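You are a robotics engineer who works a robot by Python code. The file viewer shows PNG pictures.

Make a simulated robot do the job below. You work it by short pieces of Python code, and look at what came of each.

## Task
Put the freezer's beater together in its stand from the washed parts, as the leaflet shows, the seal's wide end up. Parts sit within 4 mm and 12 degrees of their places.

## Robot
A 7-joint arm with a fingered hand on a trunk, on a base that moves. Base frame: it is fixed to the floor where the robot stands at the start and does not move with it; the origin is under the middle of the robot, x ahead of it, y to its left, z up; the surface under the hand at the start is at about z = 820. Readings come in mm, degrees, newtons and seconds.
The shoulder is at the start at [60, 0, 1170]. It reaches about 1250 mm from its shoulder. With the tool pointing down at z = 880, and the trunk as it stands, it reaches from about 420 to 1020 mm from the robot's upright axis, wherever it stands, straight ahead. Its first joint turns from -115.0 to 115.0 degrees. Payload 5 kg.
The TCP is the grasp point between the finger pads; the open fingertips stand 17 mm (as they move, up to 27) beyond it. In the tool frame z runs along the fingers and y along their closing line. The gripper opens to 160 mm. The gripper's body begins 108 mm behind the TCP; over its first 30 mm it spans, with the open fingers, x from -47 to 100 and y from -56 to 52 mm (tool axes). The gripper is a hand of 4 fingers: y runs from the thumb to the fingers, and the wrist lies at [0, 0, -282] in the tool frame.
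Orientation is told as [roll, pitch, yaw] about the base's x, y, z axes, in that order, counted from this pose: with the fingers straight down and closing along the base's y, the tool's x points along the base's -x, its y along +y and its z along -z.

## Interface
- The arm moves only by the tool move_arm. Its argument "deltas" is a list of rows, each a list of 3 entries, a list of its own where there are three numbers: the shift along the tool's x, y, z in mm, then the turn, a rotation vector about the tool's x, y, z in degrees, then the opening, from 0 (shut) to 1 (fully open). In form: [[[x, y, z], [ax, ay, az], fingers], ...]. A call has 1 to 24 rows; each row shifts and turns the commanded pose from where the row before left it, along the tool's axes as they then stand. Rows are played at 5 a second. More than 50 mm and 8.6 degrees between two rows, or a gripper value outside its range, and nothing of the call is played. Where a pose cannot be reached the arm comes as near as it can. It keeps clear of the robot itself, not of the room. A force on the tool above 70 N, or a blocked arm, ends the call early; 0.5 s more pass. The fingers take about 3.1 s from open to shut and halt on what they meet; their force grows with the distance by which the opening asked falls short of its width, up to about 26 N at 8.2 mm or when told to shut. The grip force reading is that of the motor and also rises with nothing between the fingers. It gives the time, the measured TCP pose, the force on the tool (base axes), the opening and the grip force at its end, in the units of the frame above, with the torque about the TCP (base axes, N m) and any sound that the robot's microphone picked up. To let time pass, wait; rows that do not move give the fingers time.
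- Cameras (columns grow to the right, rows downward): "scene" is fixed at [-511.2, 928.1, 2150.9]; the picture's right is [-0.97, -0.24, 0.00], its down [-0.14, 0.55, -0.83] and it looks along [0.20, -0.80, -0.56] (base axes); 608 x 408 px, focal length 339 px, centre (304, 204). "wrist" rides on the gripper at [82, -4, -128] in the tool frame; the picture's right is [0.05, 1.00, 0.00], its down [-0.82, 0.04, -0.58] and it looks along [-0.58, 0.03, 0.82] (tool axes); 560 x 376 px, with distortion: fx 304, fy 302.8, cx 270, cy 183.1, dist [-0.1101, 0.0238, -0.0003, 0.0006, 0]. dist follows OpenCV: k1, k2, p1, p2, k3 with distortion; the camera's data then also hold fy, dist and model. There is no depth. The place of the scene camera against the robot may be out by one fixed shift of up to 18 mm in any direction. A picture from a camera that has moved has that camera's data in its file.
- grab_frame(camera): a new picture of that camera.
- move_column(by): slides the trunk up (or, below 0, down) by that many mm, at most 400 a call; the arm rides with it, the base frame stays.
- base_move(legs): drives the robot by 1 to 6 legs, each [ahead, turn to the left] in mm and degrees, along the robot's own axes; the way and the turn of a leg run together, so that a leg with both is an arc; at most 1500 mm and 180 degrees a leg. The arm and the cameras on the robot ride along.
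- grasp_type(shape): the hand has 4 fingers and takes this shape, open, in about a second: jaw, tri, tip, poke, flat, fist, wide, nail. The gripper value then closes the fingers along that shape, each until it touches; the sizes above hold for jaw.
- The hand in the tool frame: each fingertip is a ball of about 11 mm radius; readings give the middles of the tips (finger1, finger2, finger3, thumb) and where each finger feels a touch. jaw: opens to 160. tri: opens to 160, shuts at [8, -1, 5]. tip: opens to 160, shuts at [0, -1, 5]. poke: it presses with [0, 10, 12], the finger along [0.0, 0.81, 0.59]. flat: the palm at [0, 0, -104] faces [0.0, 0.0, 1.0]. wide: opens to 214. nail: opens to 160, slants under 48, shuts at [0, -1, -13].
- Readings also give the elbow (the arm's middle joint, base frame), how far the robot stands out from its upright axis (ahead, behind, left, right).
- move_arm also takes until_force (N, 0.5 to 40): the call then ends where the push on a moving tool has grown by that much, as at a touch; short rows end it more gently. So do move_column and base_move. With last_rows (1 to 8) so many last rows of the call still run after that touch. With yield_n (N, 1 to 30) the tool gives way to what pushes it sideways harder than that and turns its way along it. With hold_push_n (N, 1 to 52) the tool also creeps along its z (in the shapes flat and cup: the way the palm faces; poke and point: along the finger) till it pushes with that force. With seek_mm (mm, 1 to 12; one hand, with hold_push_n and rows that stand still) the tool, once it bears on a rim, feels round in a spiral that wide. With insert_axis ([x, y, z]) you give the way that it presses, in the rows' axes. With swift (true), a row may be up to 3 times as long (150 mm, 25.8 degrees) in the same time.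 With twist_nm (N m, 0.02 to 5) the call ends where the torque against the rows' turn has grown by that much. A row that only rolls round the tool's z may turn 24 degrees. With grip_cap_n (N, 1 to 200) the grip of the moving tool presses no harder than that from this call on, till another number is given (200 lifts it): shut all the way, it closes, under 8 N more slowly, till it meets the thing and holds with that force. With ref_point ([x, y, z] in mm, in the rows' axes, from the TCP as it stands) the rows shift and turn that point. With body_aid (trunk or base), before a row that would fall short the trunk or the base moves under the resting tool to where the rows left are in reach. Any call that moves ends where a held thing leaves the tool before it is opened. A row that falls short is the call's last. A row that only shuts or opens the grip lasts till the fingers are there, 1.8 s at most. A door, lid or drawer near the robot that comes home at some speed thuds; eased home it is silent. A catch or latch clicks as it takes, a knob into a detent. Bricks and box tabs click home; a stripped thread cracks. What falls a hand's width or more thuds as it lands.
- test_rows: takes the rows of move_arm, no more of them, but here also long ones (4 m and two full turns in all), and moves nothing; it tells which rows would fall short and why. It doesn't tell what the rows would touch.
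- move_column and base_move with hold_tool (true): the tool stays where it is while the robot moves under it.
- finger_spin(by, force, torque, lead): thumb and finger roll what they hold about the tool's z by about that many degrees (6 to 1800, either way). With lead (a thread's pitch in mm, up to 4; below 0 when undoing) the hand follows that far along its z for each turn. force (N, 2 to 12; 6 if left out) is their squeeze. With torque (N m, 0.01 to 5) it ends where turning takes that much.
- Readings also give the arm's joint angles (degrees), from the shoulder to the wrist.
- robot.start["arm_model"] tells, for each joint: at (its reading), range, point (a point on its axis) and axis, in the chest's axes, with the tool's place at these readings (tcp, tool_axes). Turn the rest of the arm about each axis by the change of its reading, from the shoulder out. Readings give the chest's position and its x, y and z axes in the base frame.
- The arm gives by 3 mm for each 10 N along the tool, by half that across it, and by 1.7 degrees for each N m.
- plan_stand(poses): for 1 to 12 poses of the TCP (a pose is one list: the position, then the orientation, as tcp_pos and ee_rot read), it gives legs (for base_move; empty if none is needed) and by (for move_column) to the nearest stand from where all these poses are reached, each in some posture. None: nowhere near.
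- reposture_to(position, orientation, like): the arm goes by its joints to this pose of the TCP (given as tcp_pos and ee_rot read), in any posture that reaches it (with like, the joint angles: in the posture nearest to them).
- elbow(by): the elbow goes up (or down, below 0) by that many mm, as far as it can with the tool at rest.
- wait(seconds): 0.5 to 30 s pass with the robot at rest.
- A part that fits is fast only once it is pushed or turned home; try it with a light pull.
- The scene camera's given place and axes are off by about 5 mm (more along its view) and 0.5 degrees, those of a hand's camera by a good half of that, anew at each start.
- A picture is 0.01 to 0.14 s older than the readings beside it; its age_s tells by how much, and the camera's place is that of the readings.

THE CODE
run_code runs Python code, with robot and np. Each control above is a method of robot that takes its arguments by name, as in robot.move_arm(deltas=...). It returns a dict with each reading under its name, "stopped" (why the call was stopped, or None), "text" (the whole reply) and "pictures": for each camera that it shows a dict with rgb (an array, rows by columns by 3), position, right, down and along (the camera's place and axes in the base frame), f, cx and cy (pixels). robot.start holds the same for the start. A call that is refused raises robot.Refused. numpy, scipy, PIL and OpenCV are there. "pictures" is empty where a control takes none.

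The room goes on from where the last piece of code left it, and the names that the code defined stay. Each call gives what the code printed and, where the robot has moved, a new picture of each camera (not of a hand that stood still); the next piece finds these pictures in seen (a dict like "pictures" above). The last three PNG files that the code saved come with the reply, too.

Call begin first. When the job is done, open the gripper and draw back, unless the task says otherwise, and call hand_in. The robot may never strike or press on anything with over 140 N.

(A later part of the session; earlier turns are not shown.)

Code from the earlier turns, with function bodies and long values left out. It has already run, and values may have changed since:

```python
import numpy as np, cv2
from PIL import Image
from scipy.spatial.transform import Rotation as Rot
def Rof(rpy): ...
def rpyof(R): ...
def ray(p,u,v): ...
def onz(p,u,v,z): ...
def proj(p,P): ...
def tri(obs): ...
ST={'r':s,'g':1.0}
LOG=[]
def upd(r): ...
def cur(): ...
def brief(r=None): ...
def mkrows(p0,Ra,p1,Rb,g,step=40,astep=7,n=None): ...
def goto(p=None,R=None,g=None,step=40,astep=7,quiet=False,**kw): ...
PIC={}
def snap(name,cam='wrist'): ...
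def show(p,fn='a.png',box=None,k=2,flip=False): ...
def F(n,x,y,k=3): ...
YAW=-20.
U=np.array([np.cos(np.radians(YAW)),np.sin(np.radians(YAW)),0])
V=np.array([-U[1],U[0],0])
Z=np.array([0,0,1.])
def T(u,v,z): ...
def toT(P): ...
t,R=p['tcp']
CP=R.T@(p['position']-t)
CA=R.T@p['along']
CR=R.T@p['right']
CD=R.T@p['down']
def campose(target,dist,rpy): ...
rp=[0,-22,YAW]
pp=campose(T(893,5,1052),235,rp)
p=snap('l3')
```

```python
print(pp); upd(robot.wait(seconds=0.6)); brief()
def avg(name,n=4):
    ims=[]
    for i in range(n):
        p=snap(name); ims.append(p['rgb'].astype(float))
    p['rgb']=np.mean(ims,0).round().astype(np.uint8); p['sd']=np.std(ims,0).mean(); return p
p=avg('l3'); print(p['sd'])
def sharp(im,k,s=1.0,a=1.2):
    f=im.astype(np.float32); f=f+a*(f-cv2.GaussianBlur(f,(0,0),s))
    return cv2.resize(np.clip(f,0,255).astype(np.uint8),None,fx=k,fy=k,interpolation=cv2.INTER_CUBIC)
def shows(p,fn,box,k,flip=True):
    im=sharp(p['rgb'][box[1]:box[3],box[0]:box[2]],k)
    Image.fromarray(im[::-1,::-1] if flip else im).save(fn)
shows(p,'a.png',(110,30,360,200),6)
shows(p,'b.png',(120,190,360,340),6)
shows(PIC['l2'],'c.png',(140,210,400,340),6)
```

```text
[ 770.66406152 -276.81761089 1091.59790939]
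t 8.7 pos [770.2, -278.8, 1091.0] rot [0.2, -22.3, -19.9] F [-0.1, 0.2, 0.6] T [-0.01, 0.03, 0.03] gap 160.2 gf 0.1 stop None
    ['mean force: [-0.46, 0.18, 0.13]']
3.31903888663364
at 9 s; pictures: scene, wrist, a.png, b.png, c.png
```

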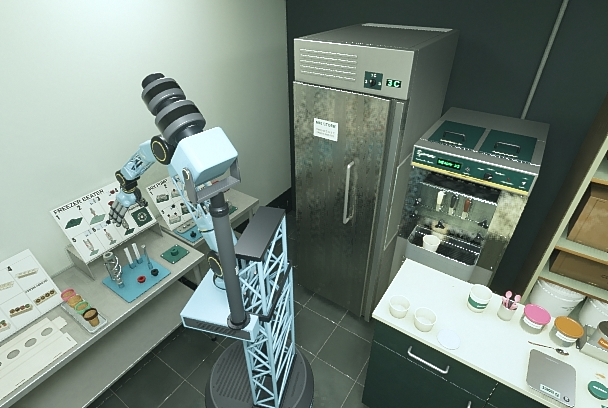

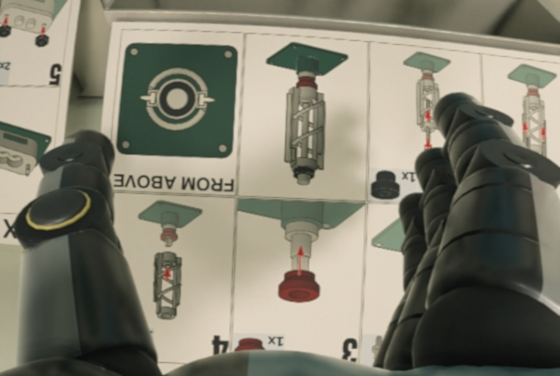

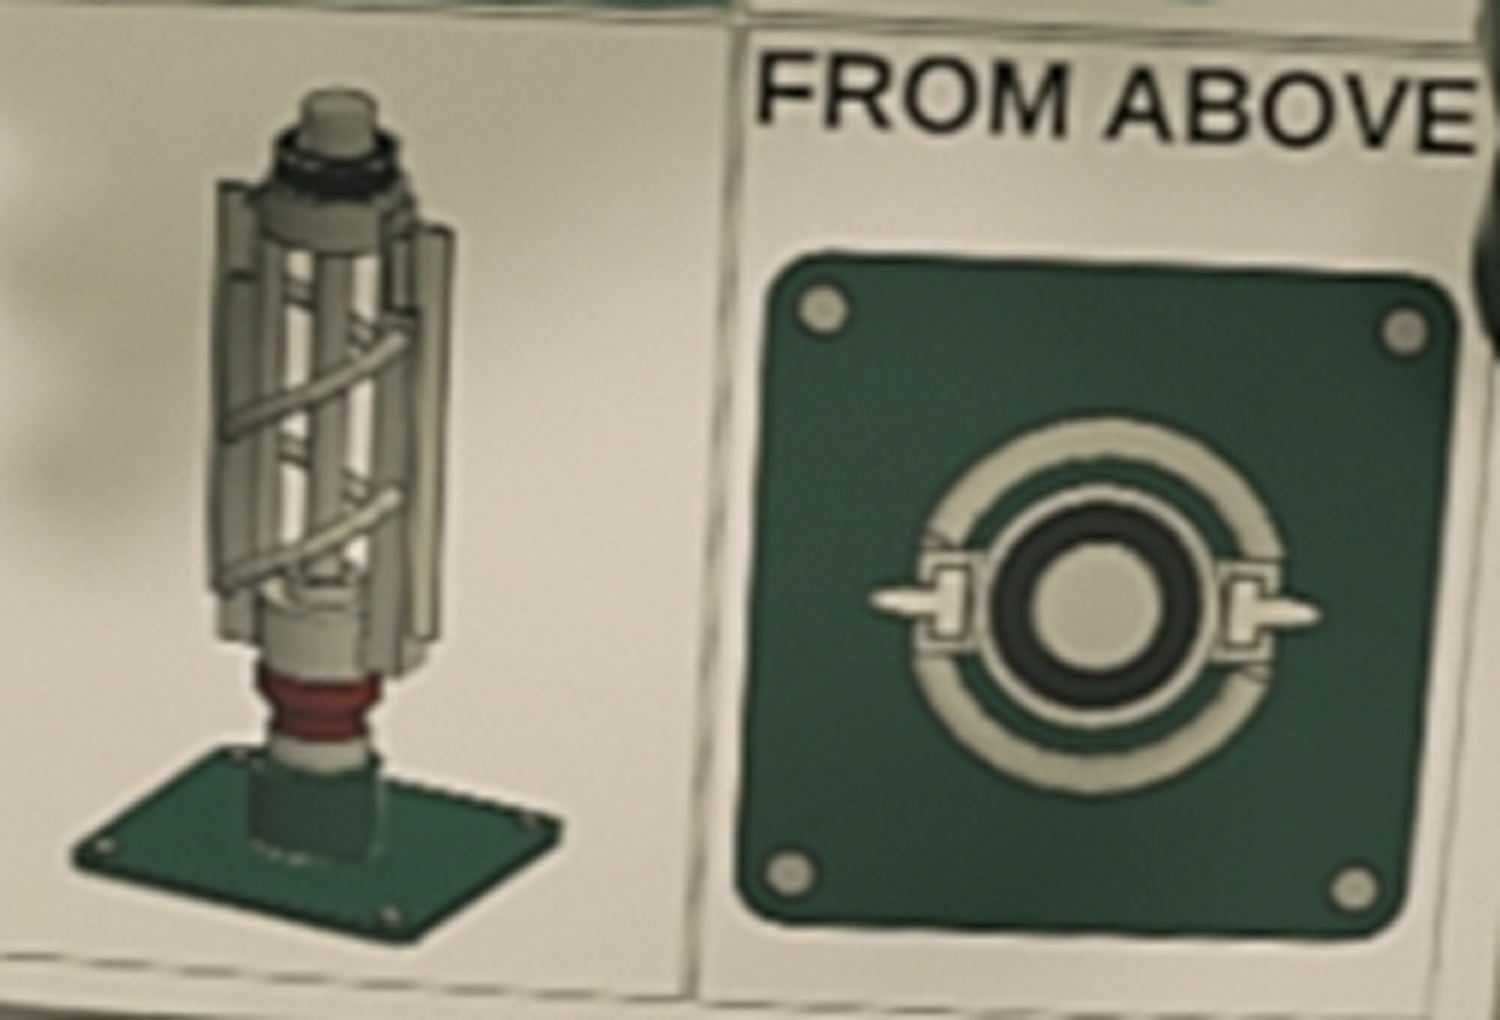

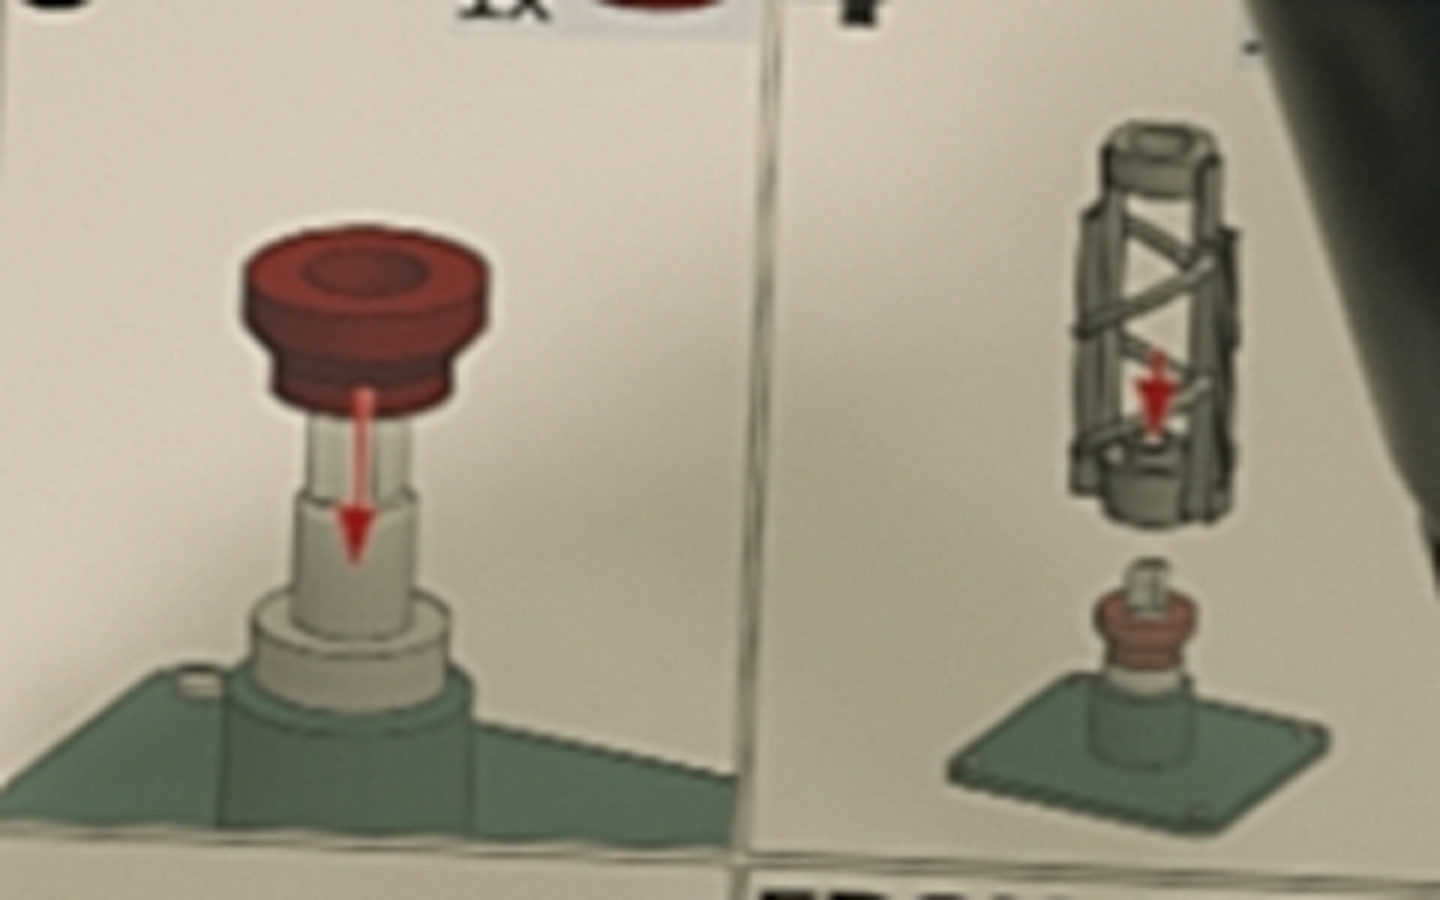

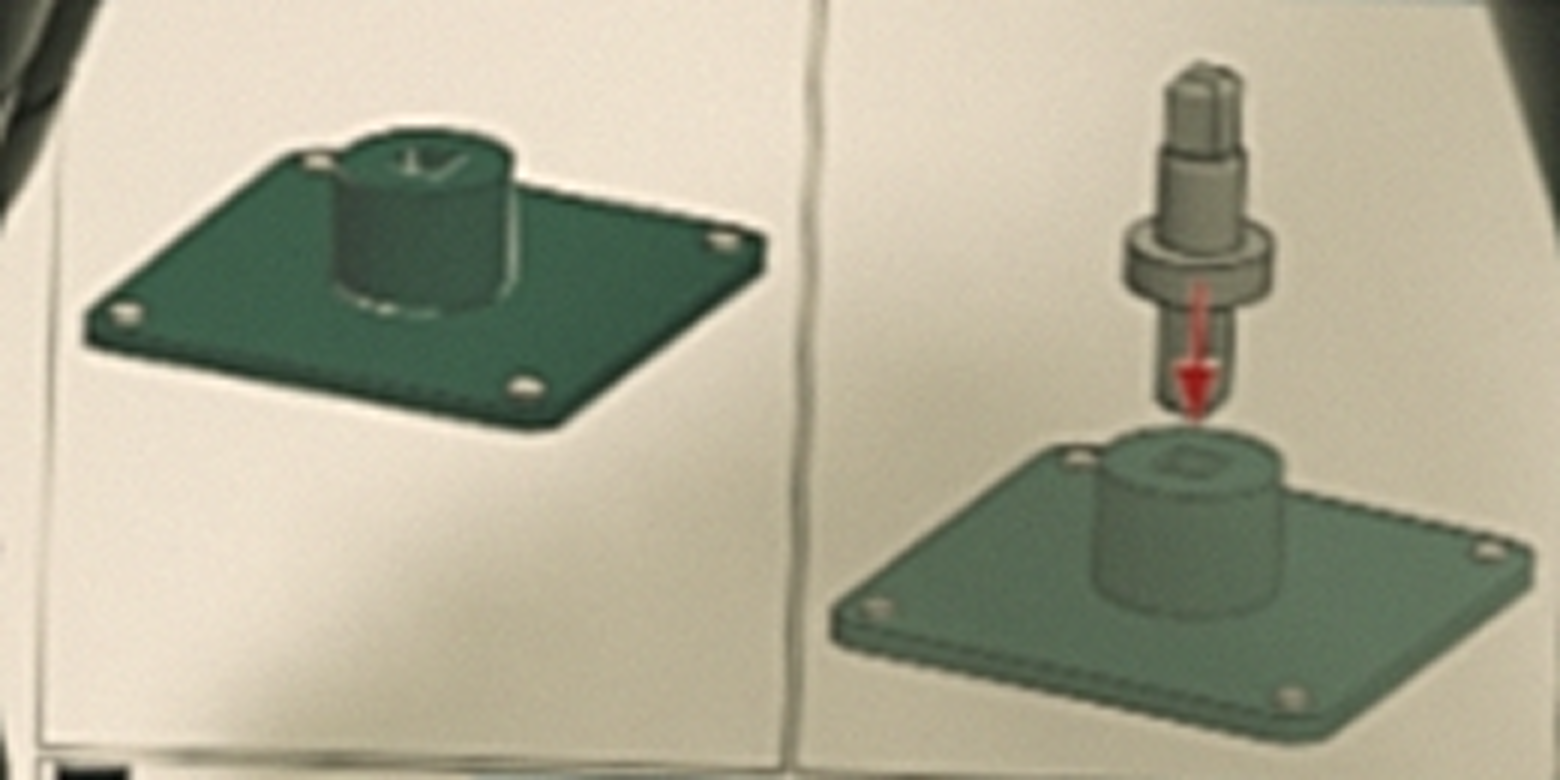

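```python
def settle(t=0.6): return upd(robot.wait(seconds=t))
def go(p=None,R=None,g=None,fix=0,**kw):
    if p is None: p=cur()[0]
    if R is None: R=cur()[1]
    r=goto(p,R,g,quiet=True,**kw)
    if r['stopped']: brief(); return r
    settle()
    for i in range(fix):
        if np.linalg.norm(cur()[0]-p)>0.4:
            goto(p,R,quiet=True); settle()
    brief(); return ST['r']
STAND=np.array([568,-292,850.])
go([640,-240,1130],[0,0,YAW])
pp=campose(STAND,260,[0,10,YAW]);print(pp)
go(pp+[0,0,80],[0,10,YAW])
go(pp,[0,10,YAW])
p=avg('s1'); shows(p,'a.png',(130,60,420,320),4)
```

```text
t 10.5 pos [644.1, -241.0, 1128.7] rot [-0.4, -0.2, -20.2] F [0.2, 0.0, -0.7] T [-0.01, -0.01, 0.01] gap 160.2 gf 0.0 stop None
    ['mean force: [-0.29, 0.09, 0.28]']
[ 517.86897478 -276.18097141  945.48267146]
t 12.5 pos [518.5, -272.1, 1022.8] rot [0.0, 9.8, -20.1] F [0.1, 0.5, 0.6] T [0.01, 0.05, 0.03] gap 160.2 gf 0.1 stop None
    ['mean force: [-0.15, 0.04, -0.05]']
t 13.9 pos [517.5, -277.5, 944.9] rot [0.4, 10.1, -19.9] F [0.0, 0.1, 0.5] T [-0.01, -0.03, -0.01] gap 160.2 gf 0.1 stop None
    ['mean force: [-0.47, 0.03, 0.02]']
at 14 s; pictures: scene, wrist, a.png
```

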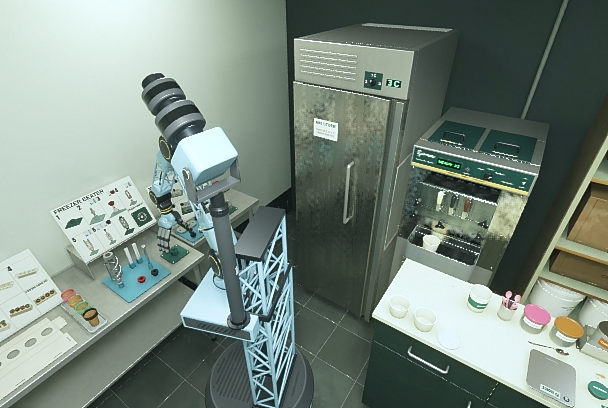

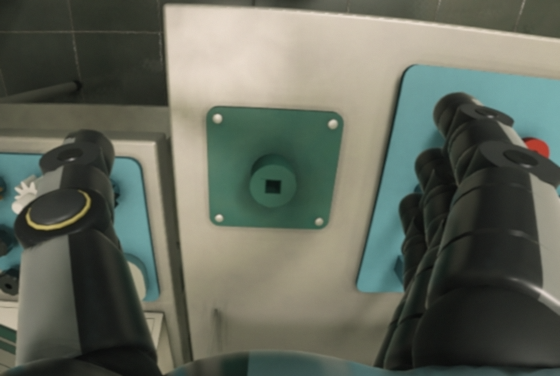

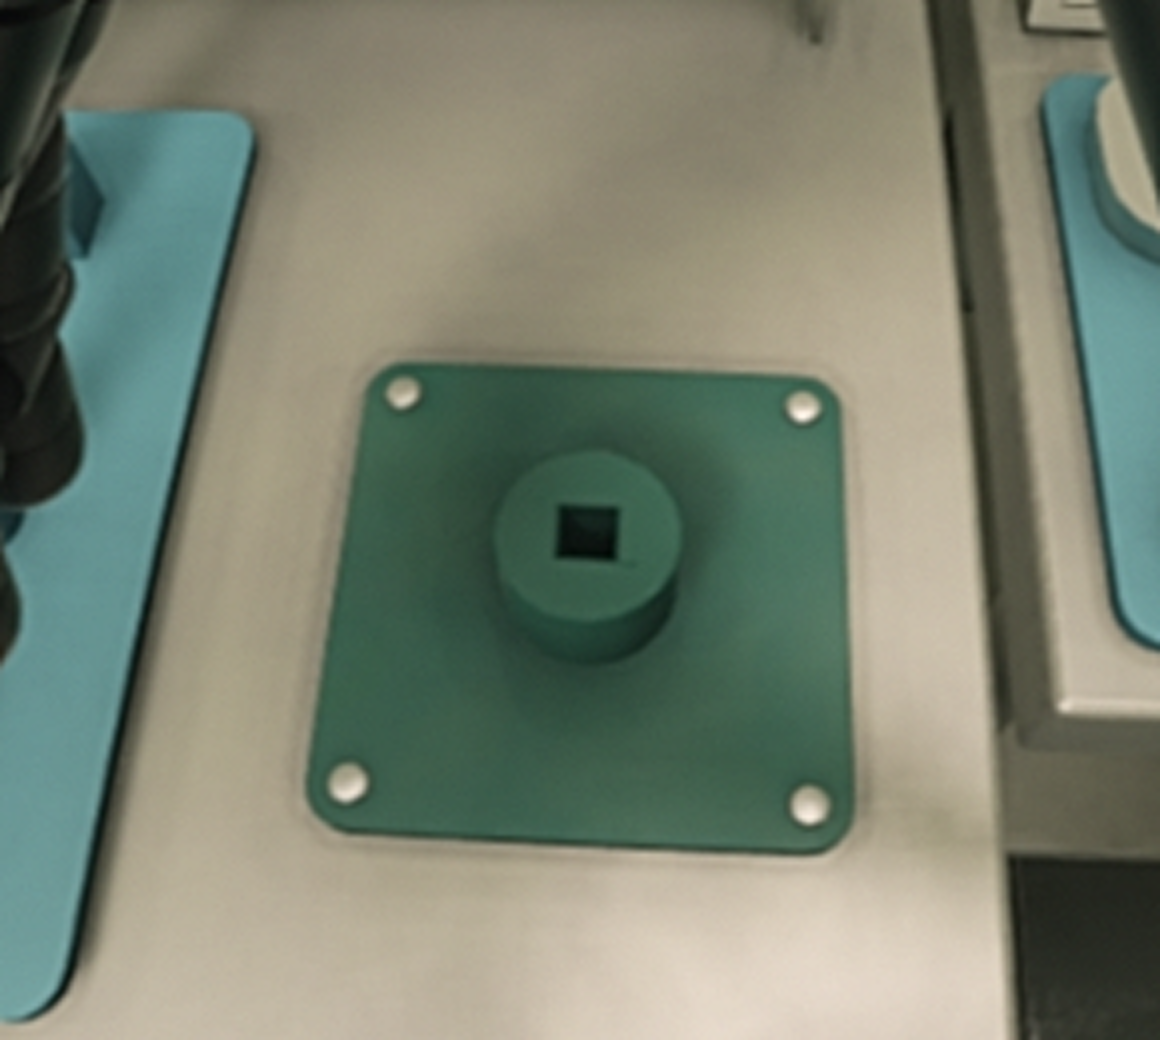

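```python
go(cur()[0]+[0,0,90])
views=[([0,20,-20],340,(0,0)),([0,0,-20],390,(0,0)),([0,10,30],350,(0,0)),([0,10,-65],350,(0,0)),([0,10,-110],350,(0,0)),([0,0,-110],340,(40,0)),([0,10,-155],350,(0,0)),([0,10,-200],350,(0,0))]
for i,(rp,d,off) in enumerate(views):
    pp=campose(STAND+[off[0],off[1],0],d,rp); pp[2]=max(pp[2],1030)
    rows=mkrows(*cur(),pp,Rof(rp),1.0)
    r=go(pp,rp)
    if r['stopped']: break
    avg('c%d'%i,2)
Image.fromarray(np.vstack([np.hstack([PIC['c%d'%(3*j+i)]['rgb'] if 3*j+i<8 else PIC['s1']['rgb'] for i in range(3)]) for j in range(3)])).save('a.png')
```

```text
t 15.5 pos [516.6, -279.1, 1036.5] rot [0.2, 10.3, -19.9] F [-0.7, 0.0, 0.4] T [0.01, -0.02, -0.02] gap 160.2 gf 0.0 stop None
    ['mean force: [0.47, 0.2, 0.05]']
t 16.9 pos [513.5, -276.4, 1030.4] rot [-0.1, 20.1, -20.0] F [0.4, -0.2, -0.3] T [-0.02, -0.02, 0.02] gap 160.2 gf 0.1 stop None
    ['mean force: [0.02, 0.19, 0.38]']
t 18.5 pos [431.9, -247.1, 1043.5] rot [0.0, -0.4, -19.9] F [1.3, -0.1, 1.1] T [0.03, 0.0, 0.0] gap 160.2 gf 0.0 stop None
    ['mean force: [0.14, -0.06, -0.03]']
t 21.1 pos [488.4, -341.1, 1027.5] rot [0.5, 10.2, 29.9] F [-0.1, -0.2, 0.3] T [-0.03, 0.01, 0.0] gap 160.2 gf 0.0 stop None
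    ['mean force: [-0.25, 0.01, -0.04]']
t 24.9 pos [525.2, -210.7, 1031.7] rot [-0.1, 9.8, -64.8] F [0.1, -0.1, 0.5] T [-0.04, -0.04, 0.0] gap 160.2 gf 0.1 stop None
    ['mean force: [-0.1, 0.24, -0.27]']
t 27.3 pos [592.6, -204.6, 1029.1] rot [0.2, 10.1, -109.8] F [0.4, 0.1, -0.3] T [-0.01, 0.0, -0.01] gap 160.2 gf 0.1 stop None
    ['mean force: [-0.16, -0.11, -0.07]']
t 28.8 pos [643.5, -183.9, 1031.2] rot [0.0, 0.0, -110.1] F [0.0, -0.4, -0.1] T [0.01, 0.01, -0.01] gap 160.2 gf 0.0 stop None
    ['mean force: [0.22, -0.29, -0.31]']
t 31.2 pos [651.1, -249.0, 1029.1] rot [-0.1, 10.1, -155.3] F [0.1, 0.4, 0.5] T [0.01, 0.0, 0.01] gap 160.2 gf 0.0 stop None
    ['mean force: [0.23, 0.24, 0.14]']
t 33.5 pos [655.2, -319.4, 1028.8] rot [0.2, 10.0, 160.3] F [-1.1, 0.3, 0.0] T [-0.03, 0.01, 0.0] gap 160.2 gf 0.1 stop None
    ['mean force: [0.16, 0.08, -0.06]']
at 33 s; pictures: scene, wrist, a.png
```

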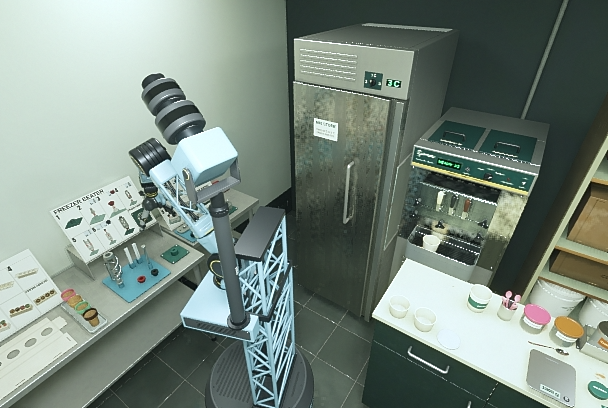

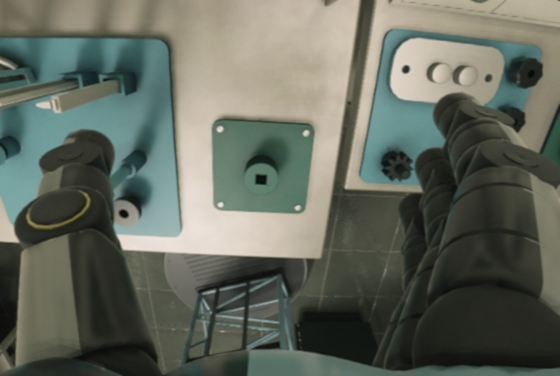

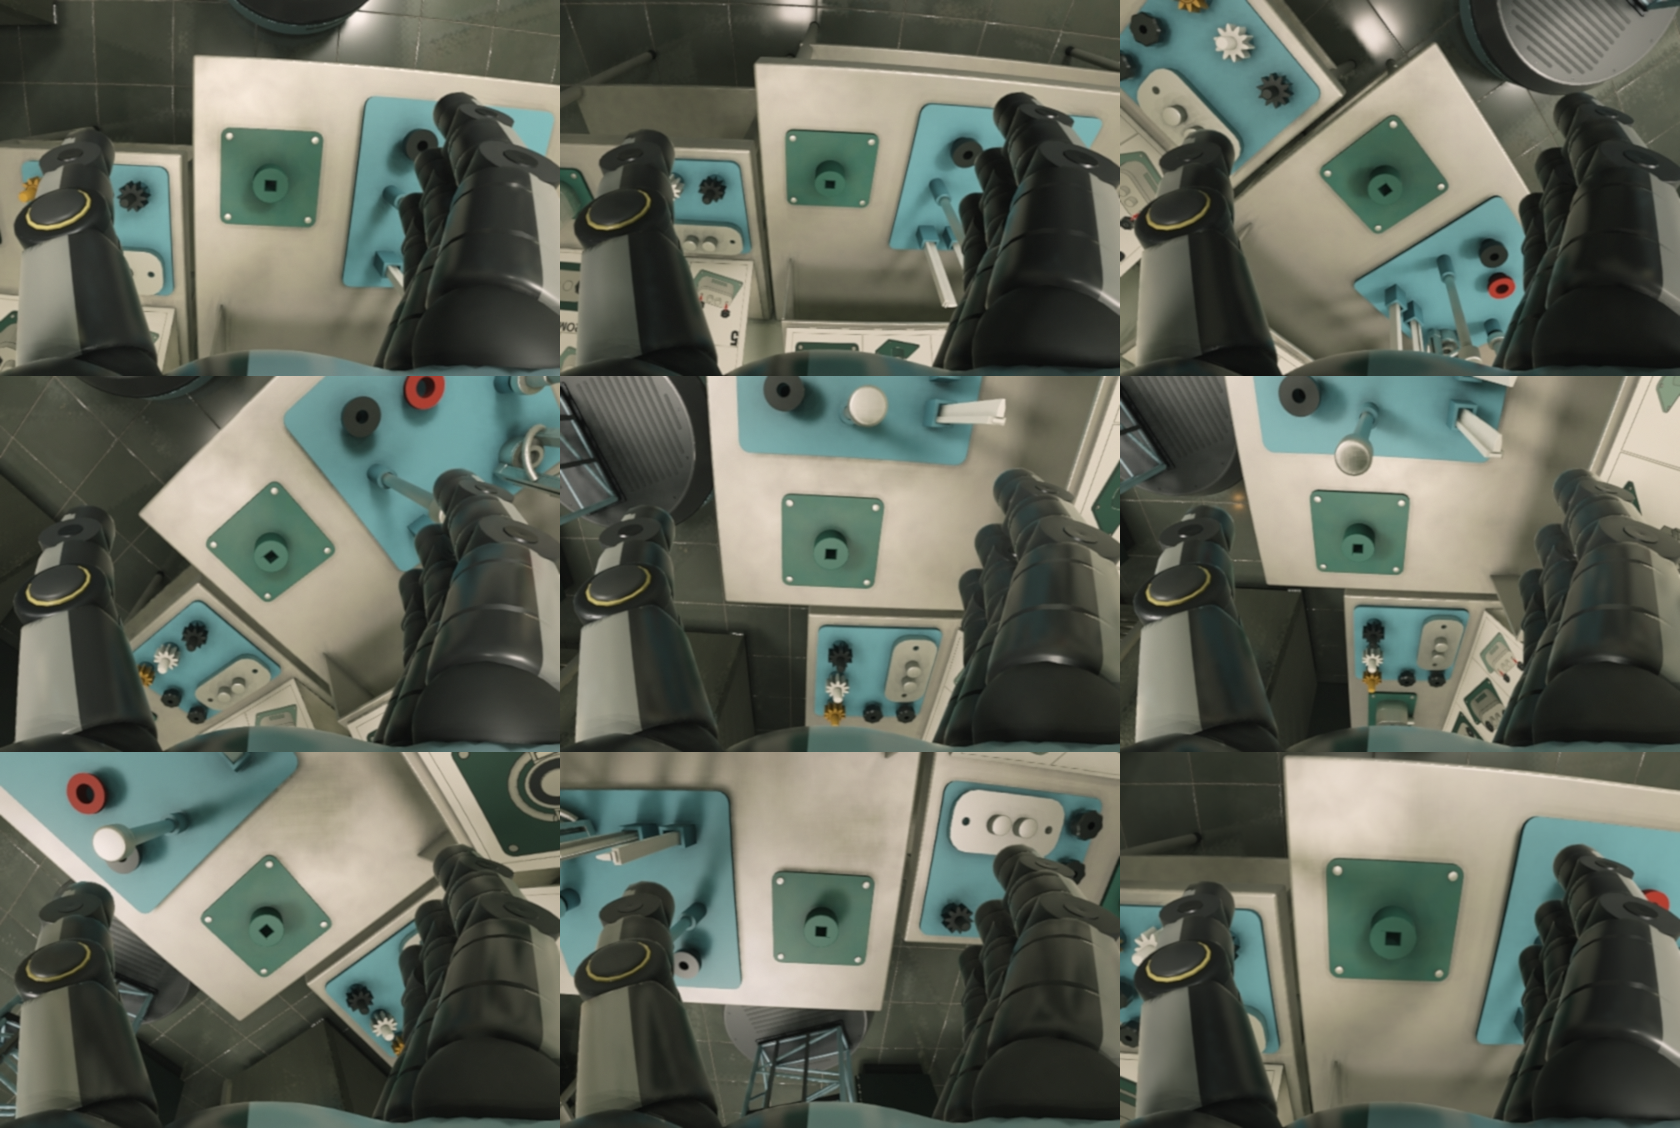

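```python
from scipy.optimize import least_squares
names=['c%d'%i for i in range(8)]+['s1','m1']
for n in names:
    p=PIC[n];t,R=p['tcp']; print(n,(R.T@(p['position']-t)).round(1),(R.T@p['along']).round(4),(R.T@p['right']).round(4))
P0=np.array([[632.2,-261.6,825],[597.6,-356.3,825],[503.7,-321.9,825],[538.2,-227.6,825],[568,-292,850]])
def blob(p,uv,dark=False,r=7):
    im=p['rgb'].astype(float)
    u,v=uv
    for it in range(4):
        x0,y0=int(round(u))-r,int(round(v))-r
        w=im[y0:y0+2*r+1,x0:x0+2*r+1]
        yy,xx=np.mgrid[y0:y0+2*r+1,x0:x0+2*r+1]
        if dark:
            g=-w[...,1]
        else: g=w[...,0]
        lo=np.median(g[(np.hypot(xx-u,yy-v)>r-2)&(np.hypot(xx-u,yy-v)<r+0.5)]);hi=g[np.hypot(xx-u,yy-v)<r-2].max()
        m=np.clip((g-lo)/(hi-lo)*2.5-0.5,0,1)
        from scipy import ndimage as ni
        lab,nl=ni.label(m>0.15)
        ds=[(np.hypot(*(np.array(ni.center_of_mass(lab==k))[::-1]+[x0,y0]-[u,v])),k) for k in range(1,nl+1)]
        k=min(ds)[1]; m=m*(lab==k)
        u,v=(m*xx).sum()/m.sum(),(m*yy).sum()/m.sum()
    return np.array([u,v])
OBS=[]
for n in names:
    p=PIC[n]
    h=blob(p,proj(p,P0[4])[0],True,12 if n=='s1' else 9)
    off=h-proj(p,P0[4])[0]
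    row=[]
    for j in range(4):
        q=proj(p,P0[j])[0]
        b=blob(p,q+off*0.5,False,7 if n=='s1' else 6);OBS.append((n,j,b));row.append((b-q).round(1).tolist())
    OBS.append((n,4,h)); print(n,row,off.round(1))
```

```text
c0 [  83.9   -4.3 -128.7] [-0.5771  0.0304  0.816 ] [0.0526 0.9986 0.    ]
c1 [  83.8   -4.9 -127.3] [-0.5752  0.0301  0.8174] [ 5.220e-02  9.987e-01 -1.000e-04]
c2 [  82.4   -3.1 -126.8] [-0.5776  0.0303  0.8159] [5.300e-02 9.986e-01 4.000e-04]
c3 [  81.3   -4.6 -127.8] [-0.5765  0.0314  0.8165] [ 5.410e-02  9.985e-01 -2.000e-04]
c4 [  79.8   -4.1 -128.4] [-0.5763  0.0278  0.8168] [0.0516 0.9987 0.0023]
c5 [  80.4   -4.5 -127.7] [-0.5783  0.0298  0.8153] [5.240e-02 9.986e-01 6.000e-04]
c6 [  79.7   -5.2 -127.2] [-0.578   0.0305  0.8155] [0.0546 0.9986 0.0014]
c7 [  81.    -3.7 -128.1] [-0.5749  0.0312  0.8176] [ 0.0509  0.9987 -0.0024]
s1 [  81.9   -5.  -127.1] [-0.5771  0.0312  0.8161] [ 0.0512  0.9987 -0.002 ]
m1 [  81.4   -5.4 -127.5] [-0.5759  0.0296  0.817 ] [0.0531 0.9986 0.0013]
c0 [[1.2, 0.5], [1.4, 0.5], [1.7, -0.0], [1.6, -0.1]] [1.9 0.7]
c1 [[1.1, 0.3], [1.5, 0.6], [1.9, 0.4], [1.6, 0.3]] [1.7 1.4]
c2 [[-0.4, 2.3], [0.1, 2.8], [0.2, 3.0], [-0.1, 2.4]] [0.1 3.6]
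c3 [[1.9, -1.0], [2.0, -1.0], [1.9, -1.4], [2.0, -1.7]] [ 2.4 -0.7]
c4 [[0.2, -3.6], [0.3, -3.2], [-0.4, -3.3], [-0.4, -4.0]] [ 0.2 -3. ]
c5 [[0.5, -3.1], [0.2, -2.8], [-0.5, -2.8], [-0.2, -3.6]] [-0.1 -2.1]
c6 [[-3.1, -5.3], [-2.8, -4.8], [-3.3, -3.9], [-4.0, -4.5]] [-3.3 -4.3]
c7 [[-5.5, -4.1], [-5.5, -4.3], [-5.3, -3.1], [-5.6, -3.1]] [-5.7 -3.3]
s1 [[1.7, 1.5], [2.1, 1.4], [3.0, 1.2], [2.5, 1.4]] [2.9 2.4]
m1 [[-0.3, -0.3], [0.1, -0.3], [0.2, -0.6], [0.2, -0.4]] [-0.5  0.2]
at 33 s; pictures: none, as the robot has not moved
```

```python
for i in range(3):
    r=robot.grab_frame(camera='wrist'); print(r['text'][:200], r['pictures']['wrist']['position'], r['pictures']['wrist']['along'])
for i in range(4):
    r=settle(0.5); print(r['tcp_pos'],r['ee_rot'],r['robot x, y, heading'],r['chest position'], r['joint angles'])
    r=robot.grab_frame(camera='wrist'); print('   ',r['pictures']['wrist']['position'], r['pictures']['wrist']['along'])
def corr(p,x):
    q=dict(p); M=np.c_[p['right'],p['down'],p['along']]
    M=Rot.from_matrix(M).as_matrix()
    q['position']=p['position']+M@x[:3]
    M2=M@Rot.from_rotvec(np.radians(x[3:6])).as_matrix()
    q['right'],q['down'],q['along']=M2.T
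    return q
def res(x):
    P=x[6:].reshape(-1,3);Q={n:corr(PIC[n],x) for n in names}
    return np.concatenate([proj(Q[n],P[j])[0]-b for n,j,b in OBS]+[x[:3]/3*0.5,x[3:6]/0.3*0.5])
sol=least_squares(res,np.r_[np.zeros(6),P0.ravel()]);print(sol.x[:6].round(2));print(sol.x[6:].reshape(-1,3).round(1));print(sol.fun[:-6].std());print(sol.fun[:-6].reshape(len(names),5,2).mean(1).round(2))
```

```text
taken [ 710.8 -334.9 1169. ] [-0.4109  0.1109 -0.9049]
taken [ 710.8 -334.9 1169. ] [-0.4109  0.1109 -0.9049]
taken [ 710.8 -334.9 1169. ] [-0.4109  0.1109 -0.9049]
[655.1, -319.3, 1028.8] [0.2, 10.0, 160.3] [-0.1, -1.8, 0.1] [1.4, -0.3, 1168.2] [4.4, 30.2, -31.4, 107.0, 27.2, 39.5, 58.7]
    [ 710.7 -334.7 1169. ] [-0.4109  0.1108 -0.9049]
[655.1, -319.3, 1028.9] [0.2, 10.0, 160.3] [-0.1, -1.8, 0.1] [1.4, -0.3, 1168.2] [4.4, 30.2, -31.4, 107.0, 27.2, 39.5, 58.7]
    [ 710.7 -334.8 1169.1] [-0.4109  0.1108 -0.9049]
[655.1, -319.3, 1028.9] [0.2, 10.0, 160.3] [-0.1, -1.8, 0.1] [1.4, -0.3, 1168.2] [4.4, 30.2, -31.4, 107.0, 27.2, 39.5, 58.7]
    [ 710.7 -334.8 1169.1] [-0.4109  0.1108 -0.9049]
[655.1, -319.3, 1028.9] [0.2, 10.0, 160.3] [-0.1, -1.8, 0.1] [1.4, -0.3, 1168.2] [4.4, 30.2, -31.4, 107.0, 27.2, 39.5, 58.7]
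    [ 710.7 -334.8 1169. ] [-0.4109  0.1108 -0.9049]
[ 1.12  1.03  0.53 -0.29  0.16 -0.04]
[[ 635.  -259.   829.5]
 [ 601.  -352.4  829.3]
 [ 507.6 -318.1  829.4]
 [ 541.6 -225.   829.2]
 [ 571.5 -288.7  855.7]]
0.45203384566296856
[[ 0.18  0.09]
 [-0.17  0.42]
 [-0.99 -0.17]
 [-0.02 -0.69]
 [ 0.25 -0.6 ]
 [-0.4  -0.36]
 [ 0.5   0.2 ]
 [ 0.36  0.94]
 [ 0.1   0.02]
 [ 0.18  0.18]]
at 36 s; pictures: scene, wrist
```

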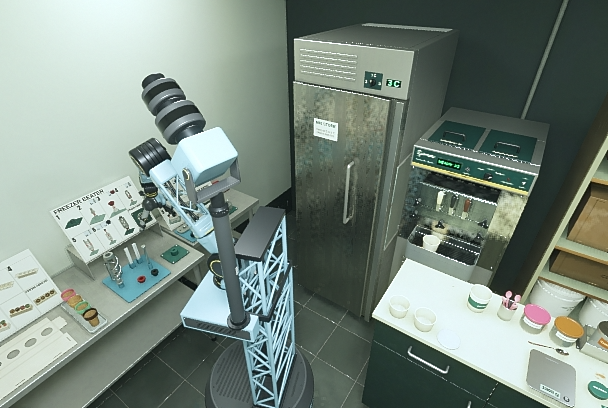

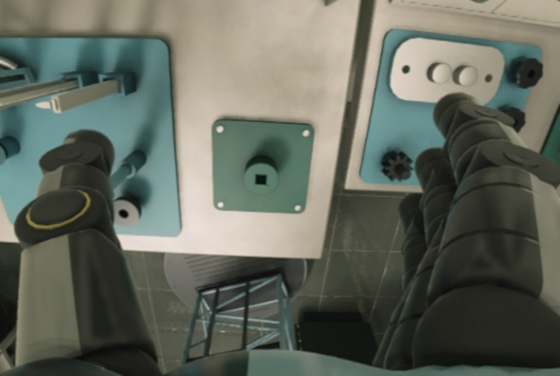

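```python
XC=sol.x[:6].copy(); SP=sol.x[6:].reshape(-1,3).copy()
Ms=[];ps=[]
for n in names:
    p=PIC[n];t,R=p['tcp'];ps.append(R.T@(p['position']-t));Ms.append(R.T@np.c_[p['right'],p['down'],p['along']])
CP=np.mean(ps,0);CM=Rot.from_matrix(np.array(Ms)).mean().as_matrix();CA=CM[:,2];print(CP,CM)
def fromtcp(p,t,R):
    q=dict(p);q['position']=t+R@CP;q['right'],q['down'],q['along']=(R@CM).T;return q
for wgt in (0,0.5,1):
    def mix(p):
        a=fromtcp(p,*p['tcp']);q=dict(p)
        for k in ('position','right','down','along'): q[k]=wgt*a[k]+(1-wgt)*p[k]
        return q
    def res(x):
        P=x[6:].reshape(-1,3);Q={n:corr(mix(PIC[n]),x) for n in names}
        return np.concatenate([proj(Q[n],P[j])[0]-b for n,j,b in OBS]+[x[:3]/3*0.5,x[3:6]/0.3*0.5])
    so=least_squares(res,np.r_[np.zeros(6),P0.ravel()]);print(wgt,so.x[:6].round(2),so.x[-3:].round(1),so.fun[:-6].std())
# commanded-pose tracking test
CMD=[*cur()]
def cgo(p=None,R=None,g=None,step=40,astep=7,wait=0.6,quiet=False,**kw):
    p0,Ra=CMD
    p=p0 if p is None else np.array(p,float)
    if R is None: R=Ra
    R=np.array(R,float)
    if R.shape==(3,): R=Rof(R)
    if g is not None: ST['g']=g
    rows=mkrows(p0,Ra,p,R,ST['g'],step,astep)
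    for i in range(0,len(rows),24):
        r=upd(robot.move_arm(deltas=rows[i:i+24],**kw))
        if r['stopped']: break
    CMD[:]=[p,R]
    if r['stopped']:
        brief(); CMD[:]=cur(); return r
    if wait: settle(wait)
    e=cur()[0]-p; er=np.degrees(Rot.from_matrix(cur()[1]@R.T).as_rotvec())
    LOG.append((e,er))
    if not quiet: print('at',toT(cur()[0]).round(1),ST['r']['ee_rot'],'err',e.round(1),er.round(2),'F',ST['r'].get('mean force',ST['r']['contact_force']),'gap',ST['r']['finger_gap'],'gf',ST['r']['grip_force'])
    return ST['r']
cgo([620,-250,1060],[0,0,-120])
cgo([560,-150,1060],[0,0,-20])
for d in ([10,0,0],[0,10,0],[-10,0,0],[0,-10,0],[0,0,10],[0,0,-10]): cgo(CMD[0]+d)
```

```text
[  81.5684072    -4.4981613  -127.65967177] [[ 5.25670750e-02 -8.15284412e-01 -5.76669776e-01]
 [ 9.98617386e-01  4.29949324e-02  3.02448605e-02]
 [ 1.35714744e-04 -5.77462348e-01  8.16417306e-01]]
0 [ 1.12  1.03  0.53 -0.29  0.16 -0.04] [ 571.5 -288.7  855.7] 0.45203384566296856
0.5 [ 1.34  2.53  0.37 -0.1   0.18 -0.29] [ 572.2 -288.5  856.3] 0.33139738638255856
1 [ 1.51  4.    0.06  0.09  0.22 -0.53] [ 572.9 -288.3  856.9] 0.4149929267764912
at [ 666.9  -22.8 1061.5] [0.1, -0.2, -120.1] err [-1.1  0.5  1.5] [-0.22  0.01 -0.1 ] F [-0.18, -0.44, -0.16] gap 160.2 gf 0.1
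at [ 577.6   51.  1061.5] [-0.3, -0.1, -19.9] err [0.2 0.4 1.5] [-0.32  0.01  0.1 ] F [0.23, 0.1, 0.02] gap 160.2 gf 0.1
at [ 586.5   52.8 1061. ] [-0.2, -0.1, -20.0] err [-0.8 -1.   1. ] [-0.22 -0.03 -0.  ] F [0.36, 0.32, 0.25] gap 160.2 gf 0.0
at [ 583.6   61.5 1060.9] [-0.2, -0.1, -20.0] err [-0.6 -1.8  0.9] [-0.22 -0.03 -0.  ] F [-0.08, 0.49, 0.43] gap 160.2 gf 0.0
at [ 575.7   58.1 1059.9] [-0.3, 0.0, -20.0] err [ 0.9 -2.3 -0.1] [-0.28  0.1   0.  ] F [0.16, -0.08, -0.17] gap 160.2 gf 0.0
at [ 577.6   49.3 1060. ] [-0.3, 0.0, -20.0] err [-0.4 -1.2  0. ] [-0.28  0.1   0.  ] F [0.14, -0.09, -0.01] gap 160.2 gf 0.0
at [ 577.6   50.  1070.3] [-0.3, 0.0, -20.1] err [-0.1 -0.6  0.3] [-0.28  0.1  -0.1 ] F [-0.08, -0.01, -0.2] gap 160.2 gf 0.1
at [ 578.    50.5 1060.1] [-0.3, 0.0, -20.1] err [ 0.4 -0.2  0.1] [-0.28  0.1  -0.1 ] F [-0.09, -0.1, 0.09] gap 160.2 gf 0.1
at 50 s; pictures: scene, wrist
```

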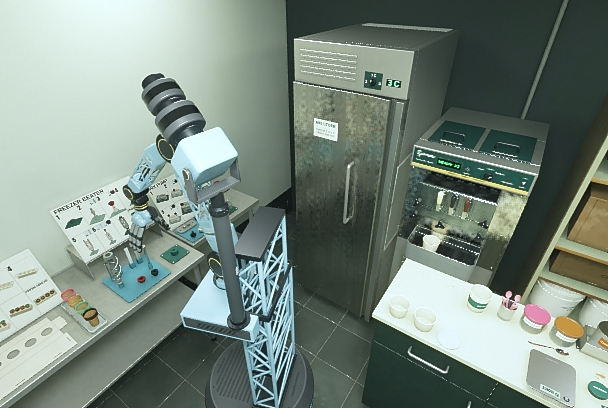

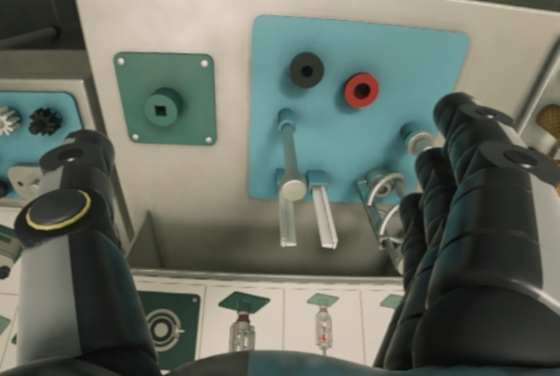

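```python
def mix(p,wgt=0.5):
    a=fromtcp(p,*p['tcp']);q=dict(p)
    for k in ('position','right','down','along'): q[k]=wgt*a[k]+(1-wgt)*p[k]
    return q
def res(x):
    P=x[6:].reshape(-1,3);Q={n:corr(mix(PIC[n]),x) for n in names}
    return np.concatenate([proj(Q[n],P[j])[0]-b for n,j,b in OBS]+[x[:3]/3*0.5,x[3:6]/0.3*0.5])
so=least_squares(res,np.r_[np.zeros(6),P0.ravel()]);XC=so.x[:6].copy();SP=so.x[6:].reshape(-1,3).copy()
print([toT(q).round(1) for q in SP])
def C(n): return corr(mix(PIC[n]),XC)
def grip(g,n=1,**kw):
    ST['g']=g
    r=upd(robot.move_arm(deltas=[[[0,0,0],[0,0,0],float(g)]]*n,**kw)); return r
def tips(r=None):
    r=r or ST['r']; print('gap',r['finger_gap'],'gf',r['grip_force'],r['fingertips'],[ (k,v) for k,v in r.items() if 'touch' in k])
cgo([560,-150,1100])
ims=[]
for sh in ('tri','tip','jaw'):
    upd(robot.grasp_type(shape=sh)); print(sh); tips()
    for g in (0.5,0.35,0.25,0.15,0.05):
        grip(g,2); print(g,end=' '); tips()
        if g in(0.5,0.25,0.05): ims.append(snap('h')['rgb'])
    grip(1,2)
Image.fromarray(np.vstack([np.hstack(ims[3*j:3*j+3]) for j in range(3)])).save('a.png')
```

```text
[array([685.6, -25.7, 829.8]), array([ 686.1, -124.9,  829.7]), array([ 586.6, -125.1,  829.9]), array([586.3, -26. , 829.7]), array([636.4, -75.4, 856.3])]
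at [ 579.5   52.8 1099.4] [-0.1, -0.1, -20.0] err [ 2.6  1.4 -0.6] [-0.13 -0.06 -0.  ] F [-0.03, -0.17, -0.16] gap 160.2 gf 0.1
tri
gap 160.2 gf 0.1 [[30.3, 90.6, 5.7], [-0.2, 90.3, 6.3], [-29.5, 121.2, -11.9], [0.3, -92.5, 4.0]] []
0.5 gap 79.5 gf 0.1 [[30.0, 50.6, 5.7], [0.6, 50.1, 6.9], [-29.8, 125.0, -15.3], [0.3, -51.5, 3.5]] []
0.35 gap 55.5 gf 0.2 [[30.1, 37.8, 6.7], [-0.1, 38.2, 6.5], [-30.2, 123.6, -15.5], [-0.1, -40.0, 4.6]] []
0.25 gap 39.3 gf 0.1 [[29.8, 29.1, 6.2], [-0.1, 30.7, 5.6], [-30.1, 123.0, -13.2], [-0.6, -32.3, 4.3]] []
0.15 gap 24.1 gf 0.1 [[30.4, 22.8, 7.0], [-0.1, 21.0, 6.1], [-29.9, 124.3, -13.9], [0.6, -23.8, 4.2]] []
0.05 gap 7.7 gf 0.1 [[29.5, 11.7, 5.9], [0.0, 12.5, 5.1], [-30.3, 121.9, -12.4], [0.0, -15.4, 2.4]] []
tip
gap 158.5 gf 0.1 [[30.2, 123.7, -13.5], [-0.6, 90.2, 6.3], [-29.9, 124.9, -13.9], [-0.3, -92.0, 4.3]] []
0.5 gap 79.8 gf 0.1 [[30.3, 124.7, -15.6], [0.7, 50.9, 6.0], [-29.9, 124.9, -13.9], [-0.1, -52.9, 3.7]] []
0.35 gap 56.7 gf 0.1 [[30.3, 124.7, -15.6], [0.8, 37.5, 5.8], [-30.0, 123.9, -15.2], [-0.3, -41.1, 4.2]] []
0.25 gap 39.1 gf 0.0 [[30.3, 122.1, -14.3], [0.5, 29.7, 7.0], [-29.7, 121.8, -11.2], [-0.3, -32.5, 4.2]] []
0.15 gap 24.4 gf 0.1 [[29.2, 122.2, -12.3], [0.2, 21.9, 6.3], [-30.3, 123.9, -14.2], [-0.1, -23.9, 3.4]] []
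0.05 gap 6.9 gf 0.1 [[29.5, 123.0, -12.8], [0.1, 13.2, 5.8], [-29.6, 122.8, -13.4], [-0.3, -17.1, 4.2]] []
jaw
gap 160.0 gf 0.1 [[30.2, 92.0, 5.4], [-0.4, 91.0, 6.0], [-30.0, 92.1, 6.4], [-0.1, -92.1, 3.8]] []
0.5 gap 79.3 gf 0.0 [[30.1, 50.2, 6.0], [-0.1, 50.6, 7.7], [-29.5, 50.4, 6.1], [-1.2, -53.1, 3.9]] []
0.35 gap 55.1 gf 0.1 [[30.1, 38.1, 6.5], [0.3, 39.8, 5.8], [-30.4, 39.4, 6.6], [-0.1, -40.3, 4.1]] []
0.25 gap 39.4 gf 0.1 [[29.4, 28.2, 6.0], [-0.2, 29.7, 6.6], [-30.6, 29.6, 5.7], [0.2, -29.9, 3.7]] []
0.15 gap 23.5 gf 0.0 [[29.9, 21.7, 6.4], [1.3, 22.1, 7.0], [-30.0, 22.8, 6.7], [-0.2, -24.7, 3.6]] []
0.05 gap 7.0 gf 0.2 [[30.3, 14.5, 6.7], [0.1, 13.4, 6.3], [-30.3, 14.3, 6.8], [0.3, -16.3, 3.7]] []
at 89 s; pictures: scene, wrist, a.png
```

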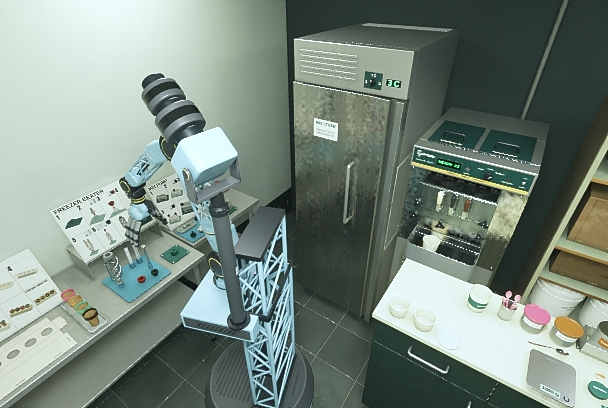

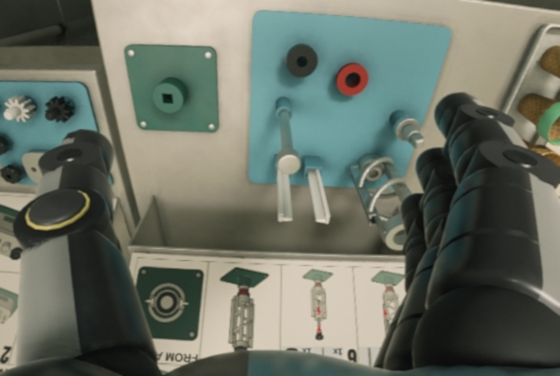

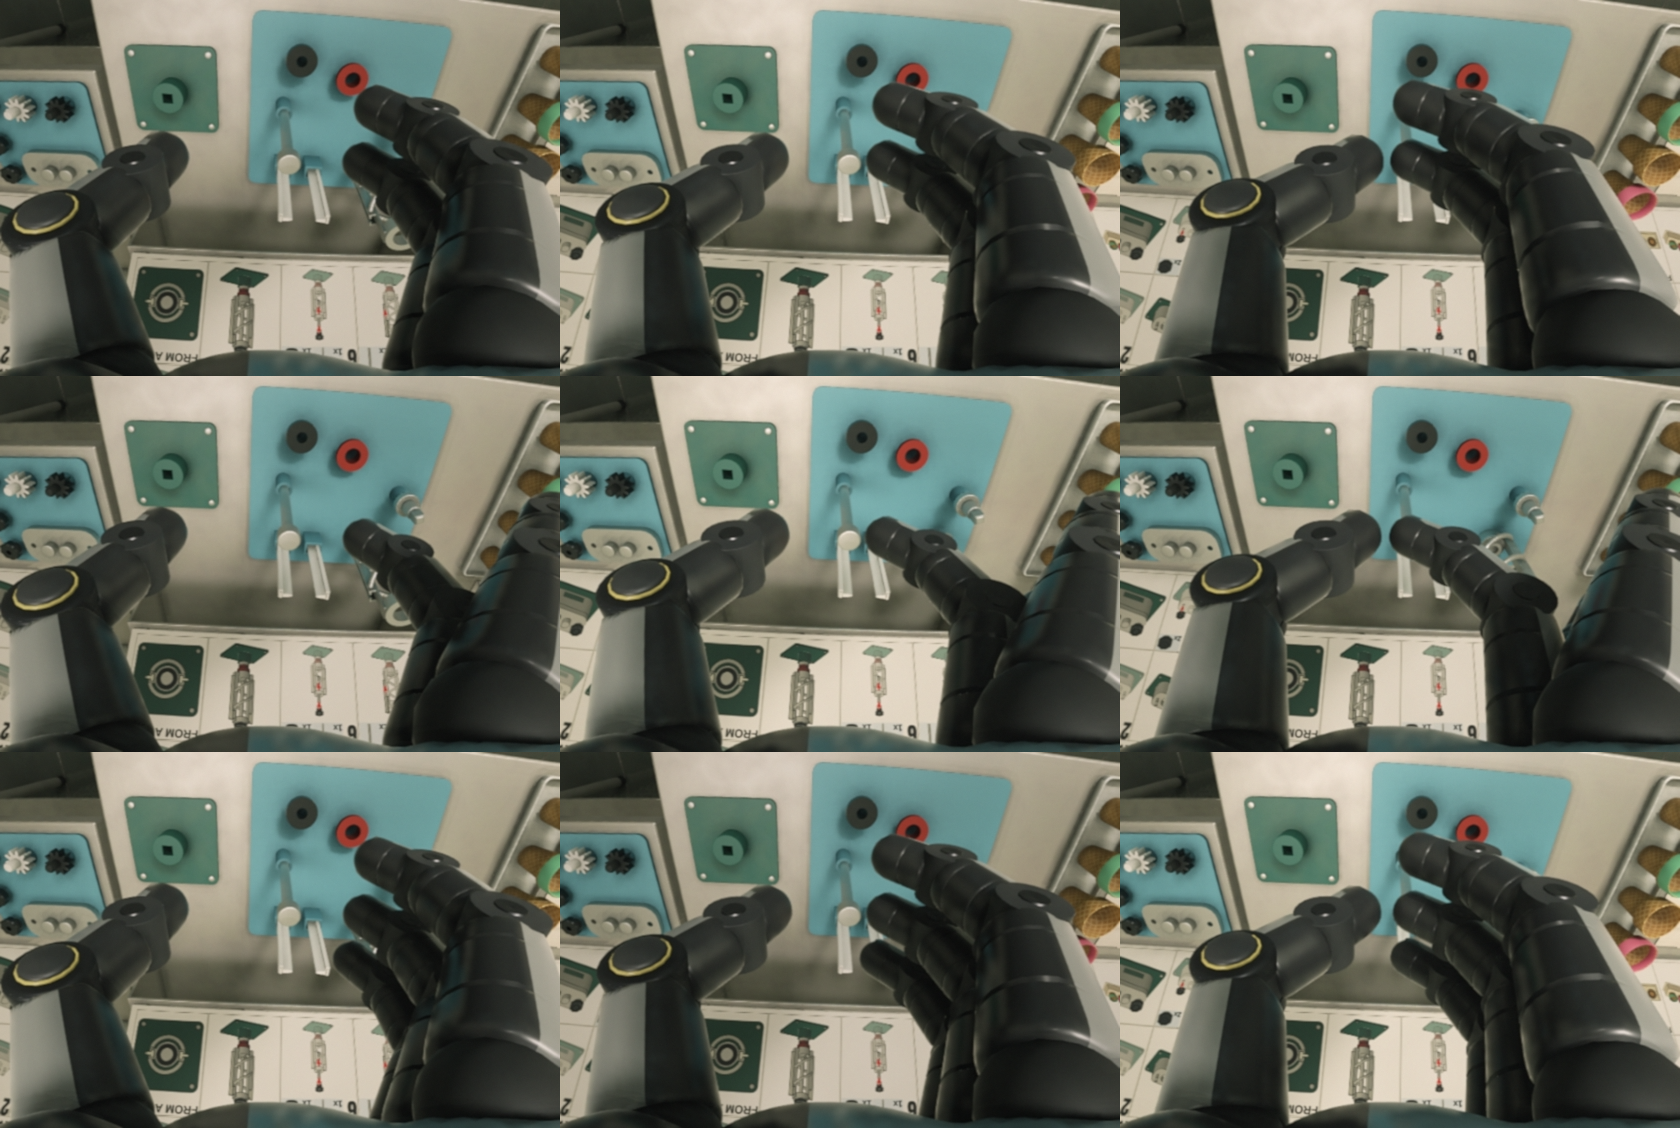

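```python
upd(robot.grasp_type(shape='tip')); ST['g']=1
cgo(T(640,260,1050),[0,15,YAW]); avg('v1')
cgo(T(530,230,1010),[0,-15,YAW]); avg('v2')
shows(PIC['v1'],'a.png',(0,0,560,376),3); shows(PIC['v2'],'b.png',(0,0,560,376),3)
```

```text
at [ 642.5  261.  1048.3] [0.0, 14.7, -20.0] err [ 2.7  0.1 -1.7] [-0.1  -0.28 -0.  ] F [-0.41, -0.06, 0.24] gap 159.9 gf 0.1
at [ 530.2  231.1 1012.9] [0.1, -15.0, -19.9] err [0.6 0.9 2.9] [ 0.09 -0.03  0.13] F [0.31, -0.34, 0.36] gap 159.9 gf 0.1
at 94 s; pictures: scene, wrist, a.png, b.png
```

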